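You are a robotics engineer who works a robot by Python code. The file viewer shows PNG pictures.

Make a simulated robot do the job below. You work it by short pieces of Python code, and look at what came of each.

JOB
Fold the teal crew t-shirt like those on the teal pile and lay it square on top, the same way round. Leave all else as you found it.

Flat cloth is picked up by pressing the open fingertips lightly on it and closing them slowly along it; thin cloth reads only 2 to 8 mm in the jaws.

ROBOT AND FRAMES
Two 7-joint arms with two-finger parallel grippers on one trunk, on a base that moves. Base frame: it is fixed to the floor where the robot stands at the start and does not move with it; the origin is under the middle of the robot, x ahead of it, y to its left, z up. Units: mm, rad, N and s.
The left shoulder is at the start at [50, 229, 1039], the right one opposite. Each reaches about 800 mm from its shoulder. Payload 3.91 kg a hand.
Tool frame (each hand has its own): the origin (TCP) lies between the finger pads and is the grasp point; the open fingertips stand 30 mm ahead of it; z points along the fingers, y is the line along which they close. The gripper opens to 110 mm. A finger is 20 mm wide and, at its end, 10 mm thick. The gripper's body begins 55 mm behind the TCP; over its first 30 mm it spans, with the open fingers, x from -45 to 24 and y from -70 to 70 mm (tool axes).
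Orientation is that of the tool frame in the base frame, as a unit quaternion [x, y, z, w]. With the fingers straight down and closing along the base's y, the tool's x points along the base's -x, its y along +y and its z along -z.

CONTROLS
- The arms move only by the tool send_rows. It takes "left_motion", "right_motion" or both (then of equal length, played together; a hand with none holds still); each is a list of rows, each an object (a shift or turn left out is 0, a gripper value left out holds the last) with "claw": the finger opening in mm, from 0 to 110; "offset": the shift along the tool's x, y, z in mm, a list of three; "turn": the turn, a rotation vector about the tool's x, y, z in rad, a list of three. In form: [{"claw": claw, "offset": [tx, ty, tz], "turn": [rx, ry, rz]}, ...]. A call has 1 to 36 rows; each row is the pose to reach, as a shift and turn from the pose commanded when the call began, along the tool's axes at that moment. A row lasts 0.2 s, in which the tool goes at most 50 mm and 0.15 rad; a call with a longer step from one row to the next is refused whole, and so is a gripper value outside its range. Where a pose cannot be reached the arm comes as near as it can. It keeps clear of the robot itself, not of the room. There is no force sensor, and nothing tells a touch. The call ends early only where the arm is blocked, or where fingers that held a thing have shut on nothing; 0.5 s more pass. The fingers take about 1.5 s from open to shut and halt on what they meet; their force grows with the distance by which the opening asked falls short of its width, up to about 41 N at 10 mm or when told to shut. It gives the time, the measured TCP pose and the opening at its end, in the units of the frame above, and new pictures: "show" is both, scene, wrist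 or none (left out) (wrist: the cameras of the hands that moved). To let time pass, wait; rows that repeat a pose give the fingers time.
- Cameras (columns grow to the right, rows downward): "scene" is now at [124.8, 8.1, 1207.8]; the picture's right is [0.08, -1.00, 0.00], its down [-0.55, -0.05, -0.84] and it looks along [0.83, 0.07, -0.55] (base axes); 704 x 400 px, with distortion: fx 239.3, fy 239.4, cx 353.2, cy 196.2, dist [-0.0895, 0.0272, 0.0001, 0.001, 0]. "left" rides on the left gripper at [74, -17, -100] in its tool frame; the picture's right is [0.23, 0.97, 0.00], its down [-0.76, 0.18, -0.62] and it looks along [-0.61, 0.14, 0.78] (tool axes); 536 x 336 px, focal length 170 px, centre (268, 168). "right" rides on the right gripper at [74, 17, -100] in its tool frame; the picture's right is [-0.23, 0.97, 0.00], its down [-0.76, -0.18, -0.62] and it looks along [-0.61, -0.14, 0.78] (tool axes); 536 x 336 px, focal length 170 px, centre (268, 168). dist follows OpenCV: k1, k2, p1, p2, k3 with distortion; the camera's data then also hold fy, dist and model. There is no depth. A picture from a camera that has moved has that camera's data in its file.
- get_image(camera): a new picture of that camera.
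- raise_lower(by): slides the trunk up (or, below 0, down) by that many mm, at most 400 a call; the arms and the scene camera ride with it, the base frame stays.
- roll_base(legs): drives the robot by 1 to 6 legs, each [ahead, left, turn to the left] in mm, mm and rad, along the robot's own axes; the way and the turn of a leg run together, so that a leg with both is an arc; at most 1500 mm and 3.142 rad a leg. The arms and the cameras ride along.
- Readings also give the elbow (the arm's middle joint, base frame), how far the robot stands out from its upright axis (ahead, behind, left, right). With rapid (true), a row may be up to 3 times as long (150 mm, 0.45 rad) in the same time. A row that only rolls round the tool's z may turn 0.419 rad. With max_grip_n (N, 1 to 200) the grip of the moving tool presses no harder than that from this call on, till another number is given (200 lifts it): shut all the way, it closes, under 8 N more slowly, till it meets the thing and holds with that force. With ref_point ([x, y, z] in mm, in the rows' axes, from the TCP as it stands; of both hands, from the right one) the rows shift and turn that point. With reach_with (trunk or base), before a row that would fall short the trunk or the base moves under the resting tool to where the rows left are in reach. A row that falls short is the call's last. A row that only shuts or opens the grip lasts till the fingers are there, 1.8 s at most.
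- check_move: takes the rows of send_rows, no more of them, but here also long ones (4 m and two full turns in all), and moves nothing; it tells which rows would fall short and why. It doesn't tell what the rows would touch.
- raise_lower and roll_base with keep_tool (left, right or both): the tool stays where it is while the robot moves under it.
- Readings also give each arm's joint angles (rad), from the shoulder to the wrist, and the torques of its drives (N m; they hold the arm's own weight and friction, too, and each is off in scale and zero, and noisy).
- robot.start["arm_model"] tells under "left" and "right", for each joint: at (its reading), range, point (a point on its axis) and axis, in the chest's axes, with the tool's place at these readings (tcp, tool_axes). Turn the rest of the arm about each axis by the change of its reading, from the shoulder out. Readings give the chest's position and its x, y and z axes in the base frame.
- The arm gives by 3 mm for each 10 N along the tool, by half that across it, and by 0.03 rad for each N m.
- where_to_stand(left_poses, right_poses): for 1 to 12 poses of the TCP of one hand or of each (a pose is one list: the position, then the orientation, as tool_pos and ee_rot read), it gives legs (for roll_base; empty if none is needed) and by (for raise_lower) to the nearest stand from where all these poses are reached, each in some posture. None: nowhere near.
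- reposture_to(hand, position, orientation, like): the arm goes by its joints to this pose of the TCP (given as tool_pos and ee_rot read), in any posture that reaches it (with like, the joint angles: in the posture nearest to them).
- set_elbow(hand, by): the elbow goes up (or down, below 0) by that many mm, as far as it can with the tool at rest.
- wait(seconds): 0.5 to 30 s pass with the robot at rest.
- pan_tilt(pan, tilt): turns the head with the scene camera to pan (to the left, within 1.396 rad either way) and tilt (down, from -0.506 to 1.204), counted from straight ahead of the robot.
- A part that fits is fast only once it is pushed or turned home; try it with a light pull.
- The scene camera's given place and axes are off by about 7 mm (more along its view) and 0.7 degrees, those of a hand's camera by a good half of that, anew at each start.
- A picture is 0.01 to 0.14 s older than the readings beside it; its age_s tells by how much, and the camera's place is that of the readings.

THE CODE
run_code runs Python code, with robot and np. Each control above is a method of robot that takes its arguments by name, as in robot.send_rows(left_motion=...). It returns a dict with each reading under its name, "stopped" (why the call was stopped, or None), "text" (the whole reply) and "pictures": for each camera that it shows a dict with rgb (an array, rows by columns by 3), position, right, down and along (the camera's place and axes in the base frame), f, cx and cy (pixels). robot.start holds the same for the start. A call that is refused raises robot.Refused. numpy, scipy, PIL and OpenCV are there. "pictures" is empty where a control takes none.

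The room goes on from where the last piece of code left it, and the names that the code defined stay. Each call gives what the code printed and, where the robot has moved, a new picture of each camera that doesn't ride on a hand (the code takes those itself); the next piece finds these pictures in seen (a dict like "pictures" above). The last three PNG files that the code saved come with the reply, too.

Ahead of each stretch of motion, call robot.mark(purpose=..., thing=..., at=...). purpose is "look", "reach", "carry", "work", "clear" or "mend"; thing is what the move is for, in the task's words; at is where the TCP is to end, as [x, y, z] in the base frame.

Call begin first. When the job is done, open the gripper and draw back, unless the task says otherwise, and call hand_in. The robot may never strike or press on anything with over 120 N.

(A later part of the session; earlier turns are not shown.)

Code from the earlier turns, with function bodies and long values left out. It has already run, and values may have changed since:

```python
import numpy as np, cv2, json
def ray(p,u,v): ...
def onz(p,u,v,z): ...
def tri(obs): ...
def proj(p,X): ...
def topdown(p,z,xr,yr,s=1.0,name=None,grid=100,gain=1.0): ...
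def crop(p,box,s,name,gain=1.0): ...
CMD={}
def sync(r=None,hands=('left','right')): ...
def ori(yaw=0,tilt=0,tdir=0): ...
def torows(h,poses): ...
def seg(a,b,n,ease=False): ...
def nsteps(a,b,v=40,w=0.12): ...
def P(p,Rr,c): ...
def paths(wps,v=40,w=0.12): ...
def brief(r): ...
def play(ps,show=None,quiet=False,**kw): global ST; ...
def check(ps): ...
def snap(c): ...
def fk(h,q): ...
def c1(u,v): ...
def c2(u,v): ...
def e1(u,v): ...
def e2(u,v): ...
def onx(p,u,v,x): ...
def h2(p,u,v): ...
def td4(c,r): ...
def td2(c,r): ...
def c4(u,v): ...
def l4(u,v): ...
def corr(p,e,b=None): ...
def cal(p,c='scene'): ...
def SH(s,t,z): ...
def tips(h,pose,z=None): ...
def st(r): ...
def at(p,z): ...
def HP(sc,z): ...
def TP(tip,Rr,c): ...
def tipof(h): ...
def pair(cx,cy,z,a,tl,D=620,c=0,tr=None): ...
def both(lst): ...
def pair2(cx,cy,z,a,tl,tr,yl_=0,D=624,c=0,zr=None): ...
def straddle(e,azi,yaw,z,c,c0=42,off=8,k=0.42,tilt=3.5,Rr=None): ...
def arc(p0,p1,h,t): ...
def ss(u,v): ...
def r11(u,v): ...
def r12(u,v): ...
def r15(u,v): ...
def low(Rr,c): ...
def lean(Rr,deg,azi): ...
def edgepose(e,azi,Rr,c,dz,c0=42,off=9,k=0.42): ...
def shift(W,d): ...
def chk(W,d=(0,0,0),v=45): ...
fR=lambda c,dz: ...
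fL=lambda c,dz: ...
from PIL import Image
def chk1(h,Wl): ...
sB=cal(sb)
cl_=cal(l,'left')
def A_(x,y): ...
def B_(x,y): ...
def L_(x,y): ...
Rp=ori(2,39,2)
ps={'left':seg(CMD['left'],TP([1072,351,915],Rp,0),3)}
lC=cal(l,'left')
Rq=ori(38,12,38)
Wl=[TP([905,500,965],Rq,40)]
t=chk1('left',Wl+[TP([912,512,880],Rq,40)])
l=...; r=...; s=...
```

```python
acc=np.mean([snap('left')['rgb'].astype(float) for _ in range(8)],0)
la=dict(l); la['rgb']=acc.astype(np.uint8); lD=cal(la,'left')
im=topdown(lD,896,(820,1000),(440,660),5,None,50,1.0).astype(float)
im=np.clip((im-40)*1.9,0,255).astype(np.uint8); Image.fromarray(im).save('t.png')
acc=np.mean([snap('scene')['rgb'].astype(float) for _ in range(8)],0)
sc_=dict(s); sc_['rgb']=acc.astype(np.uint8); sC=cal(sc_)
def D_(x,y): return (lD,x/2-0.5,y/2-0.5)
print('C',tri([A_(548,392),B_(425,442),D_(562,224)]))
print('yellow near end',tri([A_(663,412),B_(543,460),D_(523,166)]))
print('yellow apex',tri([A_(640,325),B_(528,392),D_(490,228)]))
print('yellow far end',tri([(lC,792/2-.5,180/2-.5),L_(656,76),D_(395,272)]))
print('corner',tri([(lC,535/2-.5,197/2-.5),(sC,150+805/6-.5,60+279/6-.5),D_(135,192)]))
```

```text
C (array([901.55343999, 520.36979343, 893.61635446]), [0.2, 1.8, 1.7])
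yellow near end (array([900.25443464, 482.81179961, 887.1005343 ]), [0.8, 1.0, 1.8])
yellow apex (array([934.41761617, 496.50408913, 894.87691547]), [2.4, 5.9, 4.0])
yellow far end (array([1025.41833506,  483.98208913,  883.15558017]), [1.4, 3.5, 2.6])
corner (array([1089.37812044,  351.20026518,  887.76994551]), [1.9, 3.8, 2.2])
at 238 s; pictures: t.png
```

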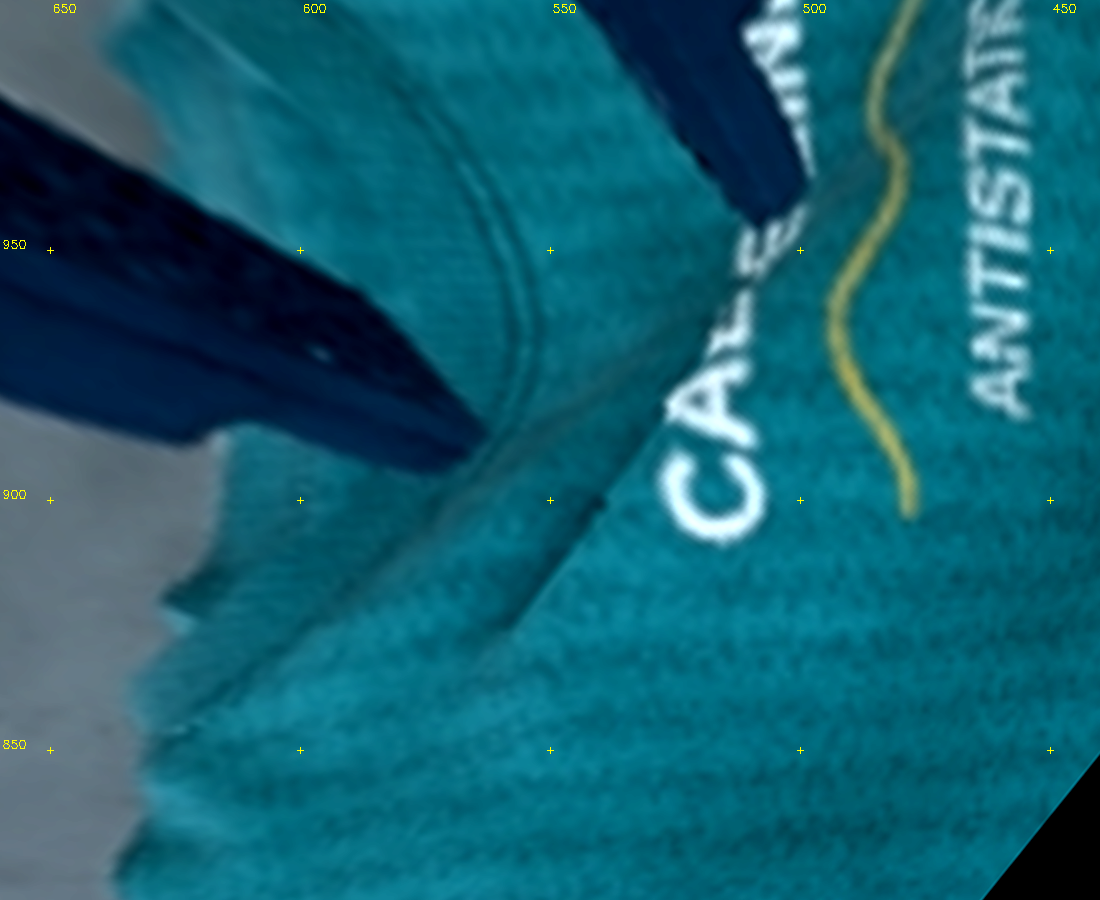

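```python
robot.mark(purpose='work',thing='teal crew t-shirt',at=[float(v) for v in TP([917,512,881],Rq,36)[0]])
ps={'left':seg(CMD['left'],TP([916,511,905],Rq,36),3)}
ps['left']+=seg(ps['left'][-1],TP([917,512,881],Rq,36),4)
r=play(ps,show='both',quiet=True)
print(np.array(r['left_tool_pos'])-CMD['left'][0], r['left_joint torques'])
s=r['pictures']['scene']; l=r['pictures']['left']
crop(s,(130,60,320,200),6,'s.png',1.8)
crop(l,(0,0,536,336),2,'l.png',1.3)
```

```text
[-0.11257385 -0.11590989  0.51186718] [13.11, -0.13, 3.98, 0.68, -0.2, -0.16, 0.05]
at 240 s; pictures: scene, s.png, l.png
```

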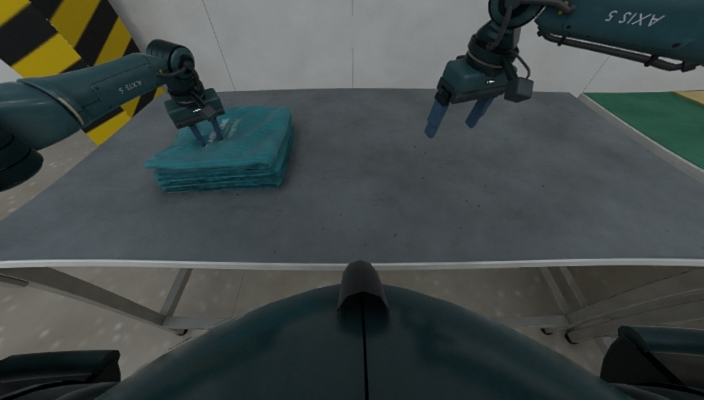

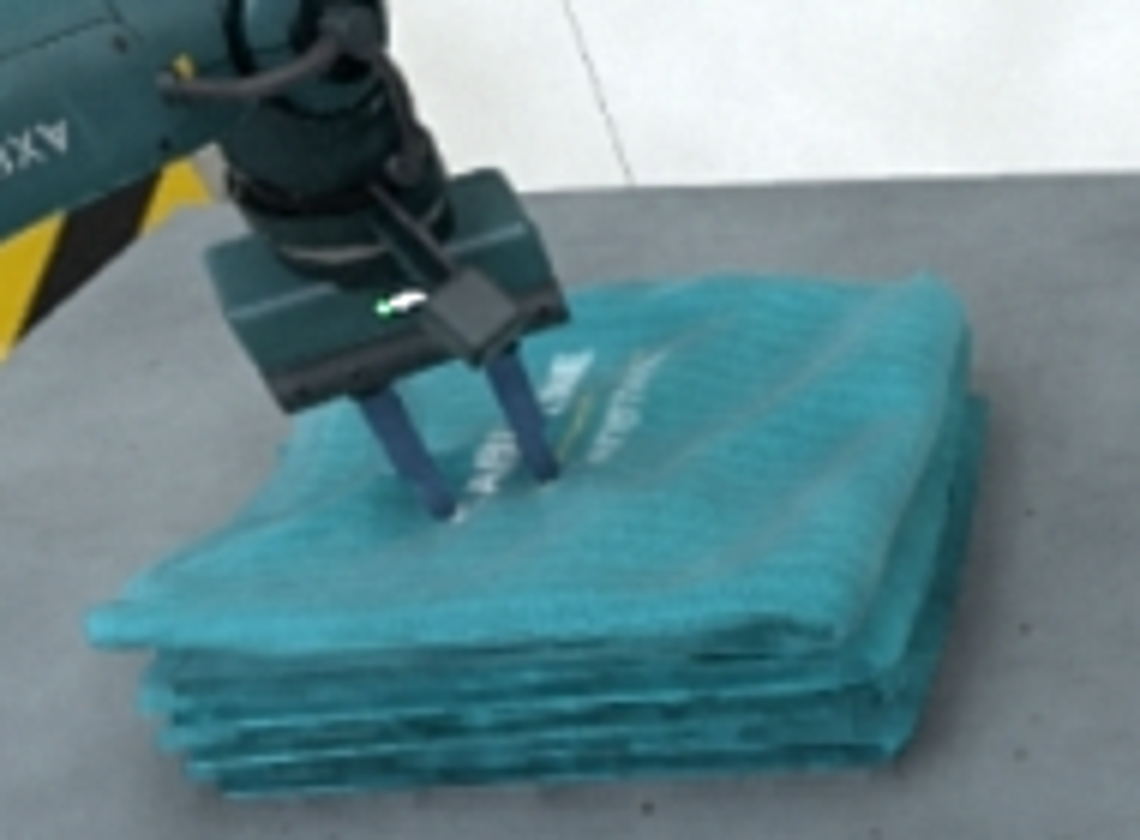

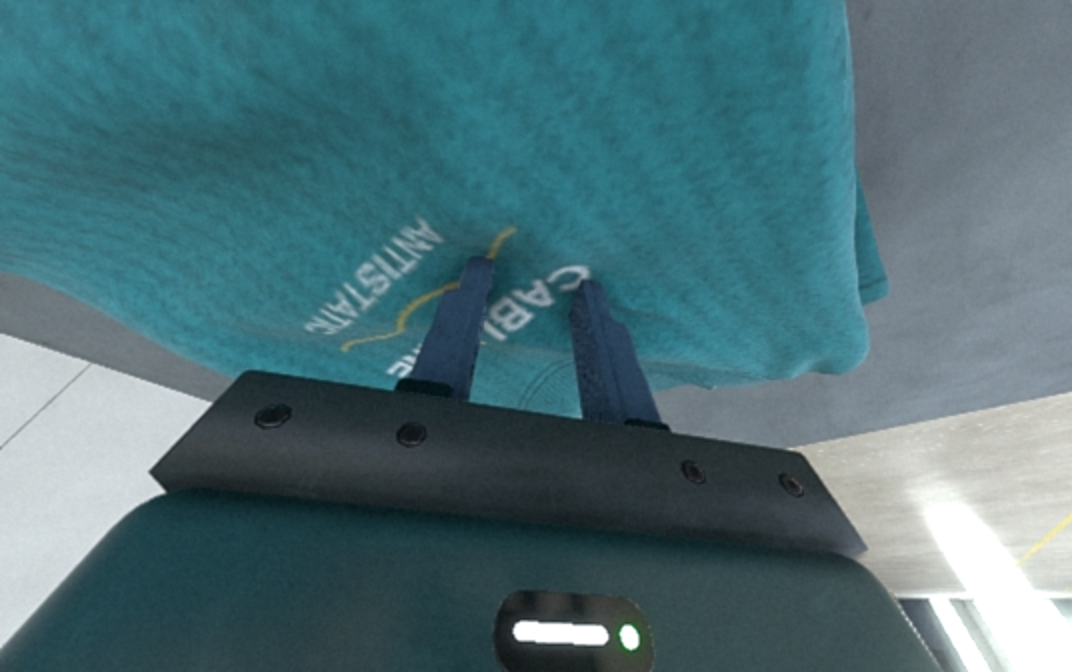

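```python
Wl=[TP([912,508,945],Rq,40),TP([720,430,990],ori(0,8,0),100)]
t=chk1('left',Wl);print(t)
r=play({'left':seg(CMD['left'],TP([917,512,875],Rq,36),2)},quiet=True)
print(np.array(r['left_tool_pos'])-CMD['left'][0])
robot.mark(purpose='clear',thing='teal crew t-shirt',at=[float(v) for v in Wl[-1][0]])
ps={'left':seg(CMD['left'],Wl[0],4)}
ps['left']+=seg(Wl[0],Wl[1],7)
r=play(ps,show='both')
s=r['pictures']['scene']; l=r['pictures']['left']
acc=np.mean([snap('scene')['rgb'].astype(float) for _ in range(8)],0)
sc_=dict(s); sc_['rgb']=acc.astype(np.uint8); sE=cal(sc_)
crop(sc_,(130,80,320,205),6,'s.png',1.8)
crop(l,(0,0,536,336),2,'l.png',1.3)
lE=cal(l,'left')
topdown(lE,884,(760,1130),(280,700),2.4,'t.png',50,1.3)
```

```text
every row is in reach
[ 0.28742615 -1.01590989  2.41186718]
stopped None
time_s 243.8
left_tool_pos [716.3, 429.5, 1018.2]
left_ee_rot [0.002, 0.998, 0.0, 0.07]
left_opening 100.2
left_joint angles [1.841, 1.176, -1.506, 1.972, -1.447, 1.717, -2.372]
left_elbow [472.0, 621.9, 1128.9]
right_tool_pos [811.5, -64.8, 1012.3]
right_ee_rot [-0.214, 0.973, 0.026, 0.082]
right_opening 90.5
right_joint angles [1.932, 0.775, -1.717, 1.7, -1.372, 1.491, -2.625]
right_elbow [594.2, -313.1, 1172.0]
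robot x, y, heading [311.3, 107.3, 0.032]
chest position [308.3, 108.7, 1091.0]
stands out [540.0, 300.0, 570.0, 500.0]
at 244 s; pictures: scene, s.png, l.png, t.png
```

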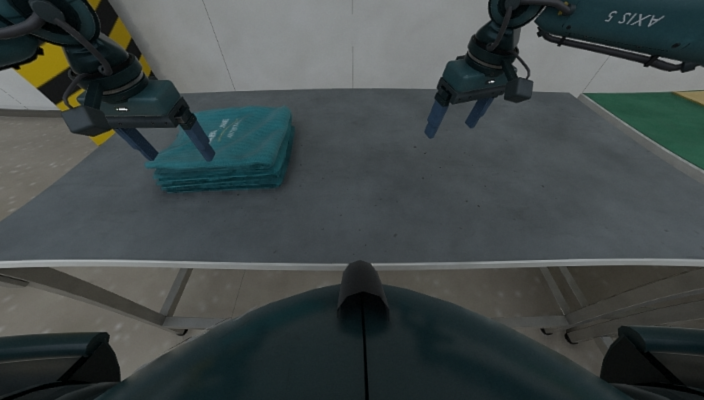

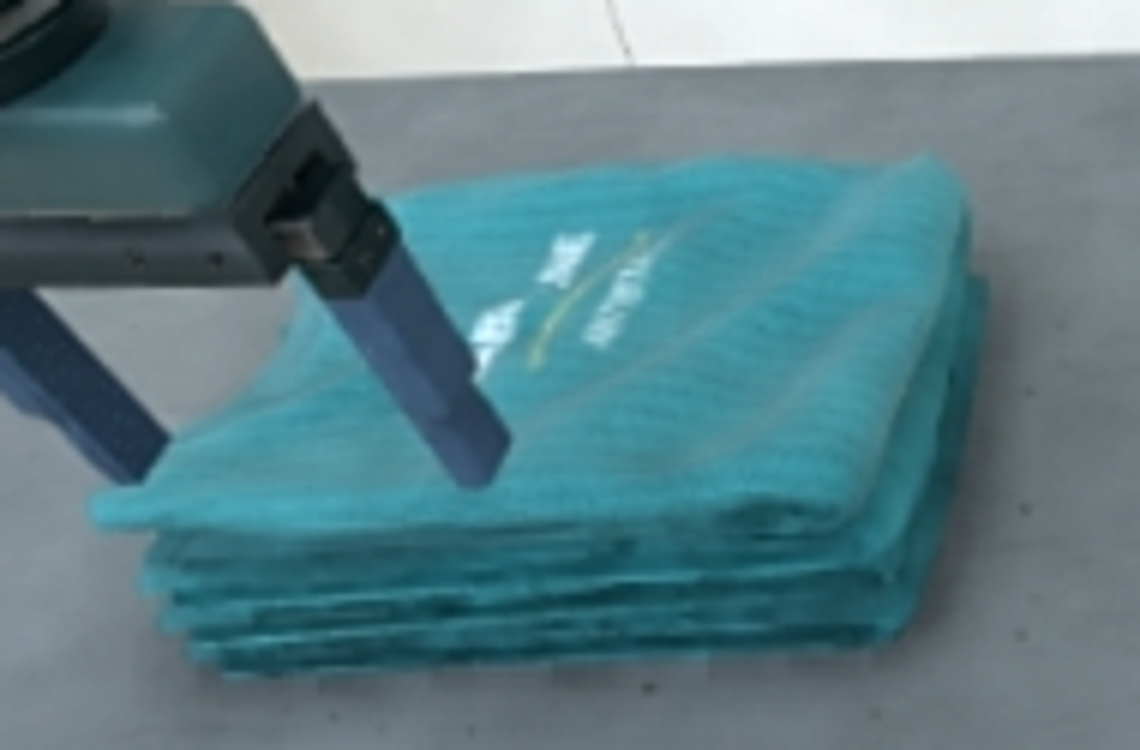

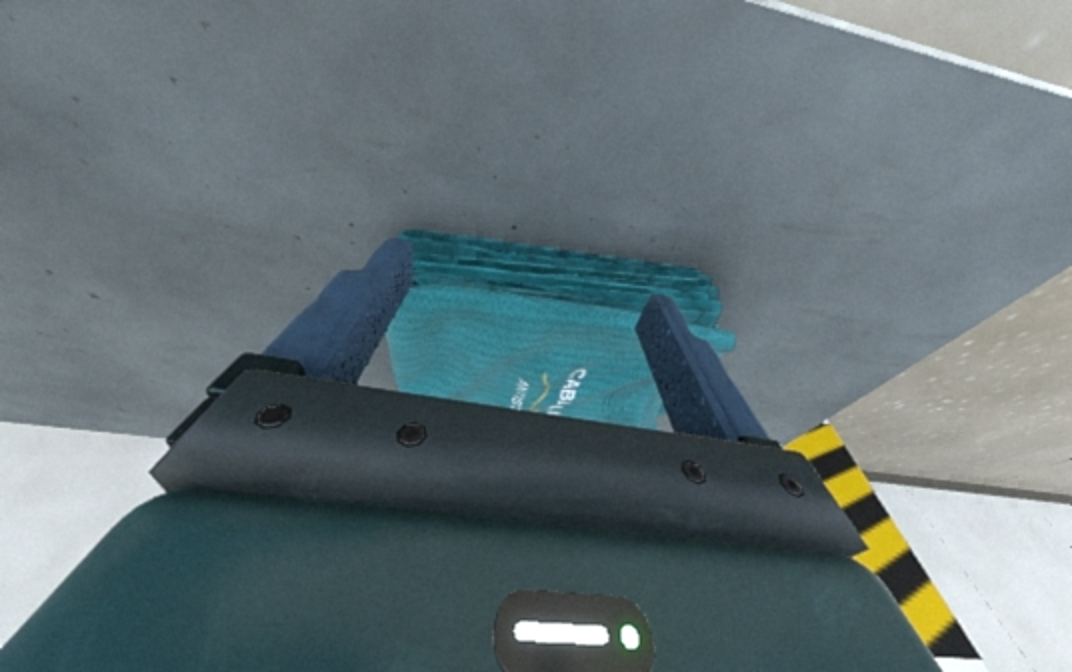

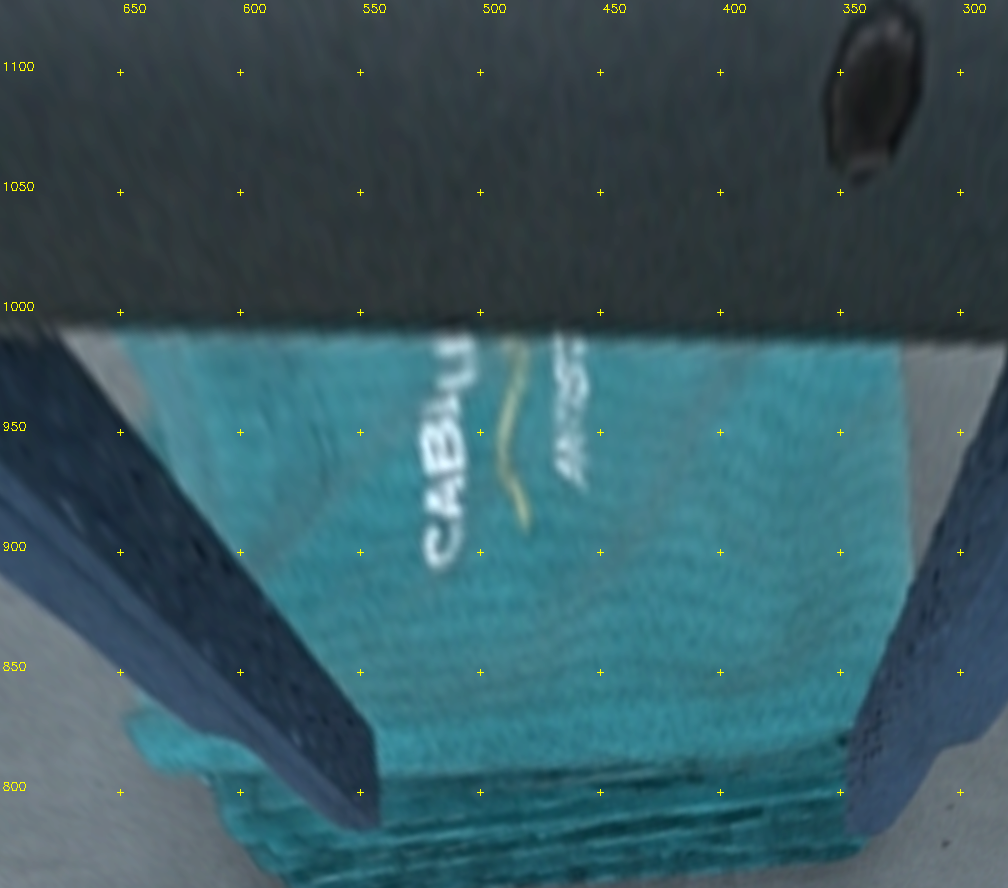

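```python
im=topdown(sC,884,(760,1140),(270,710),2.4,None,50,1.8)
def px(x,y): return (int((710-y)*2.4),int((1140-x)*2.4))
pts=[(799,621),(855,650),(992,668),(1068,650),(1099,340),(826,313)]
cv2.polylines(im,[np.array([px(*p) for p in pts])],True,(255,60,60),1)
Image.fromarray(im).save('t.png')
s0=robot.start['pictures']['scene']
crop(s0,(0,0,704,400),2,'s0.png',1.4)
s=snap('scene'); crop(s,(0,0,704,400),2,'s.png',1.4)
```

```text
at 244 s; pictures: t.png, s0.png, s.png
```

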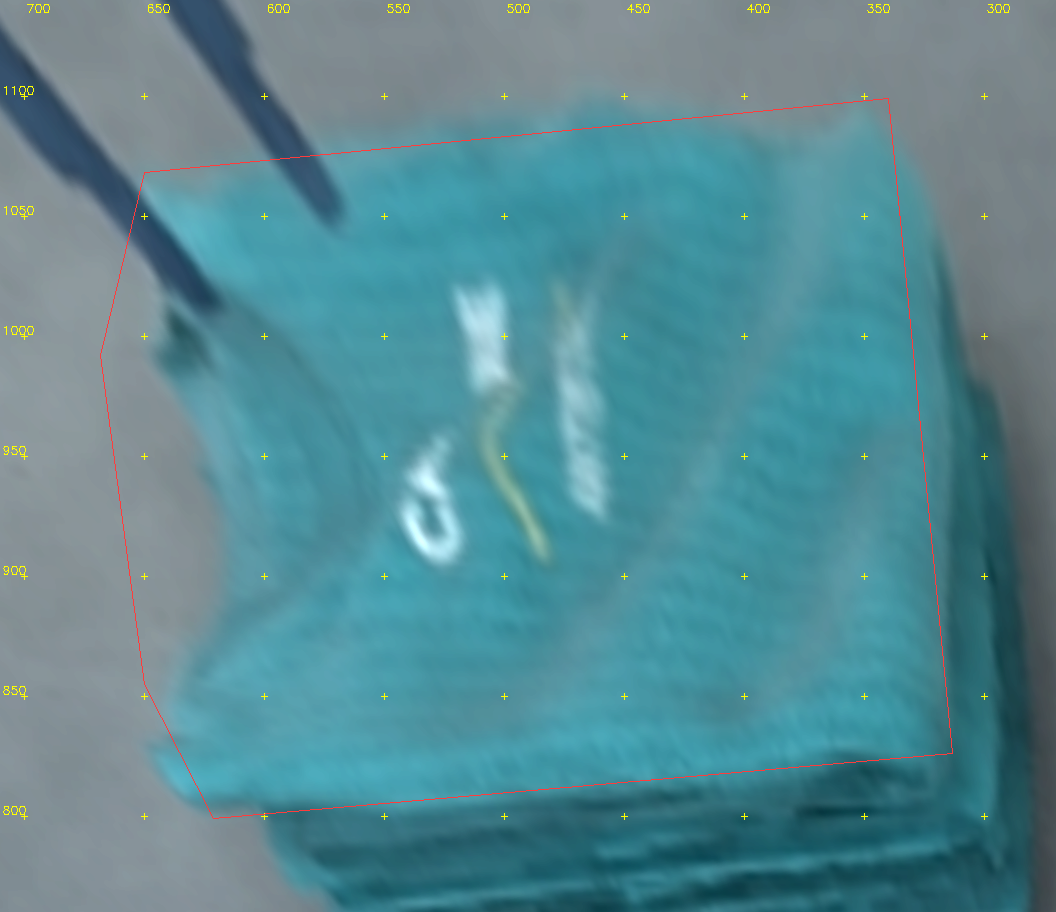

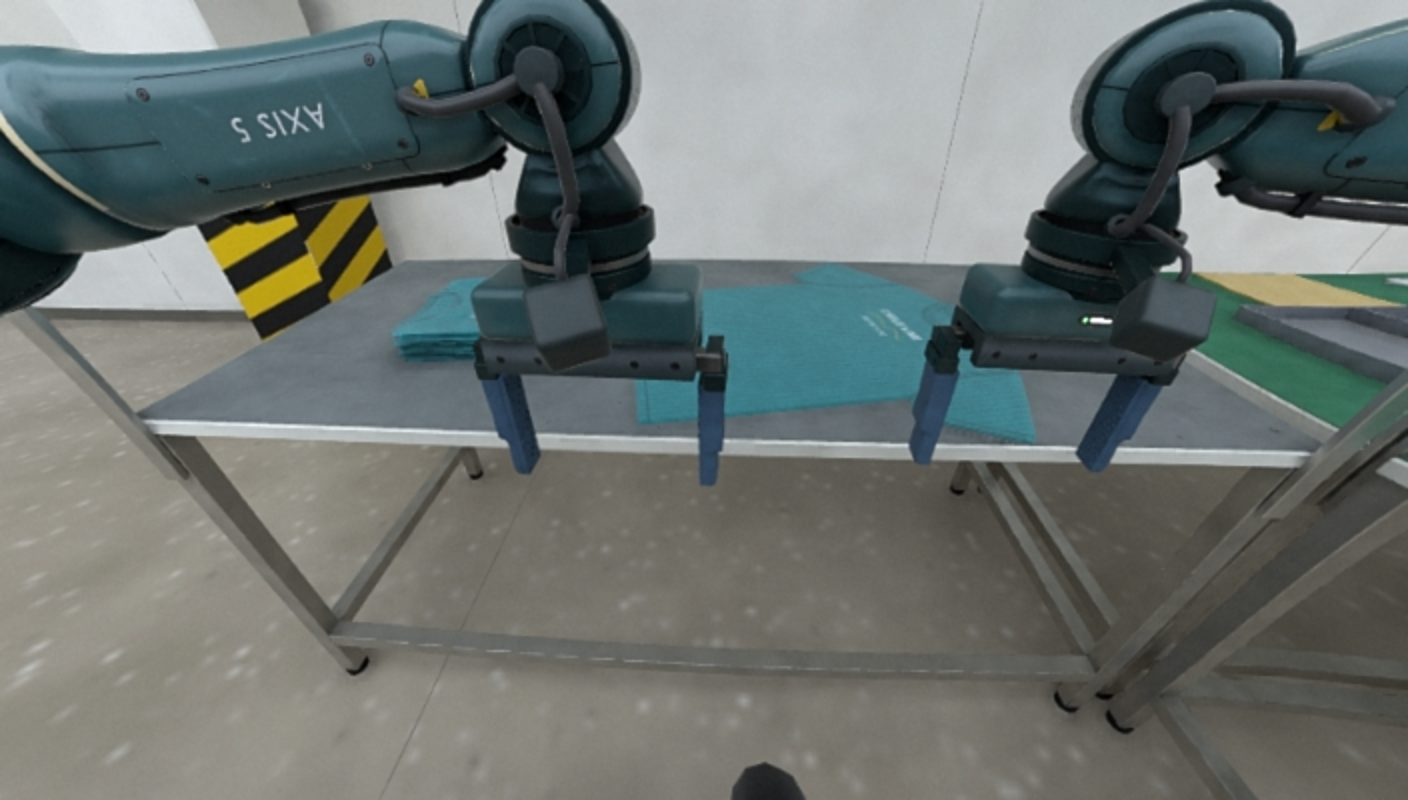

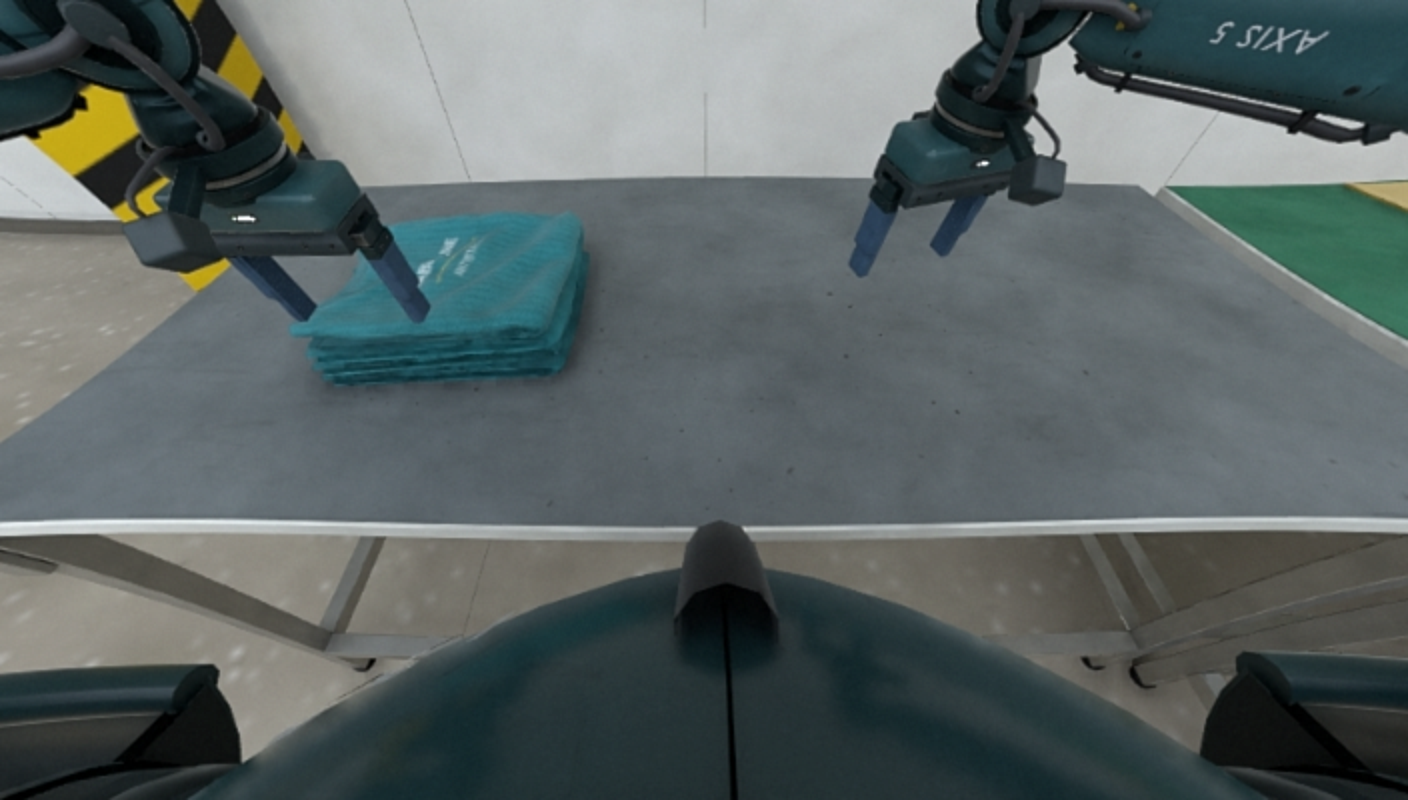

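Request:
hand_in()

```text
Handed in.
```

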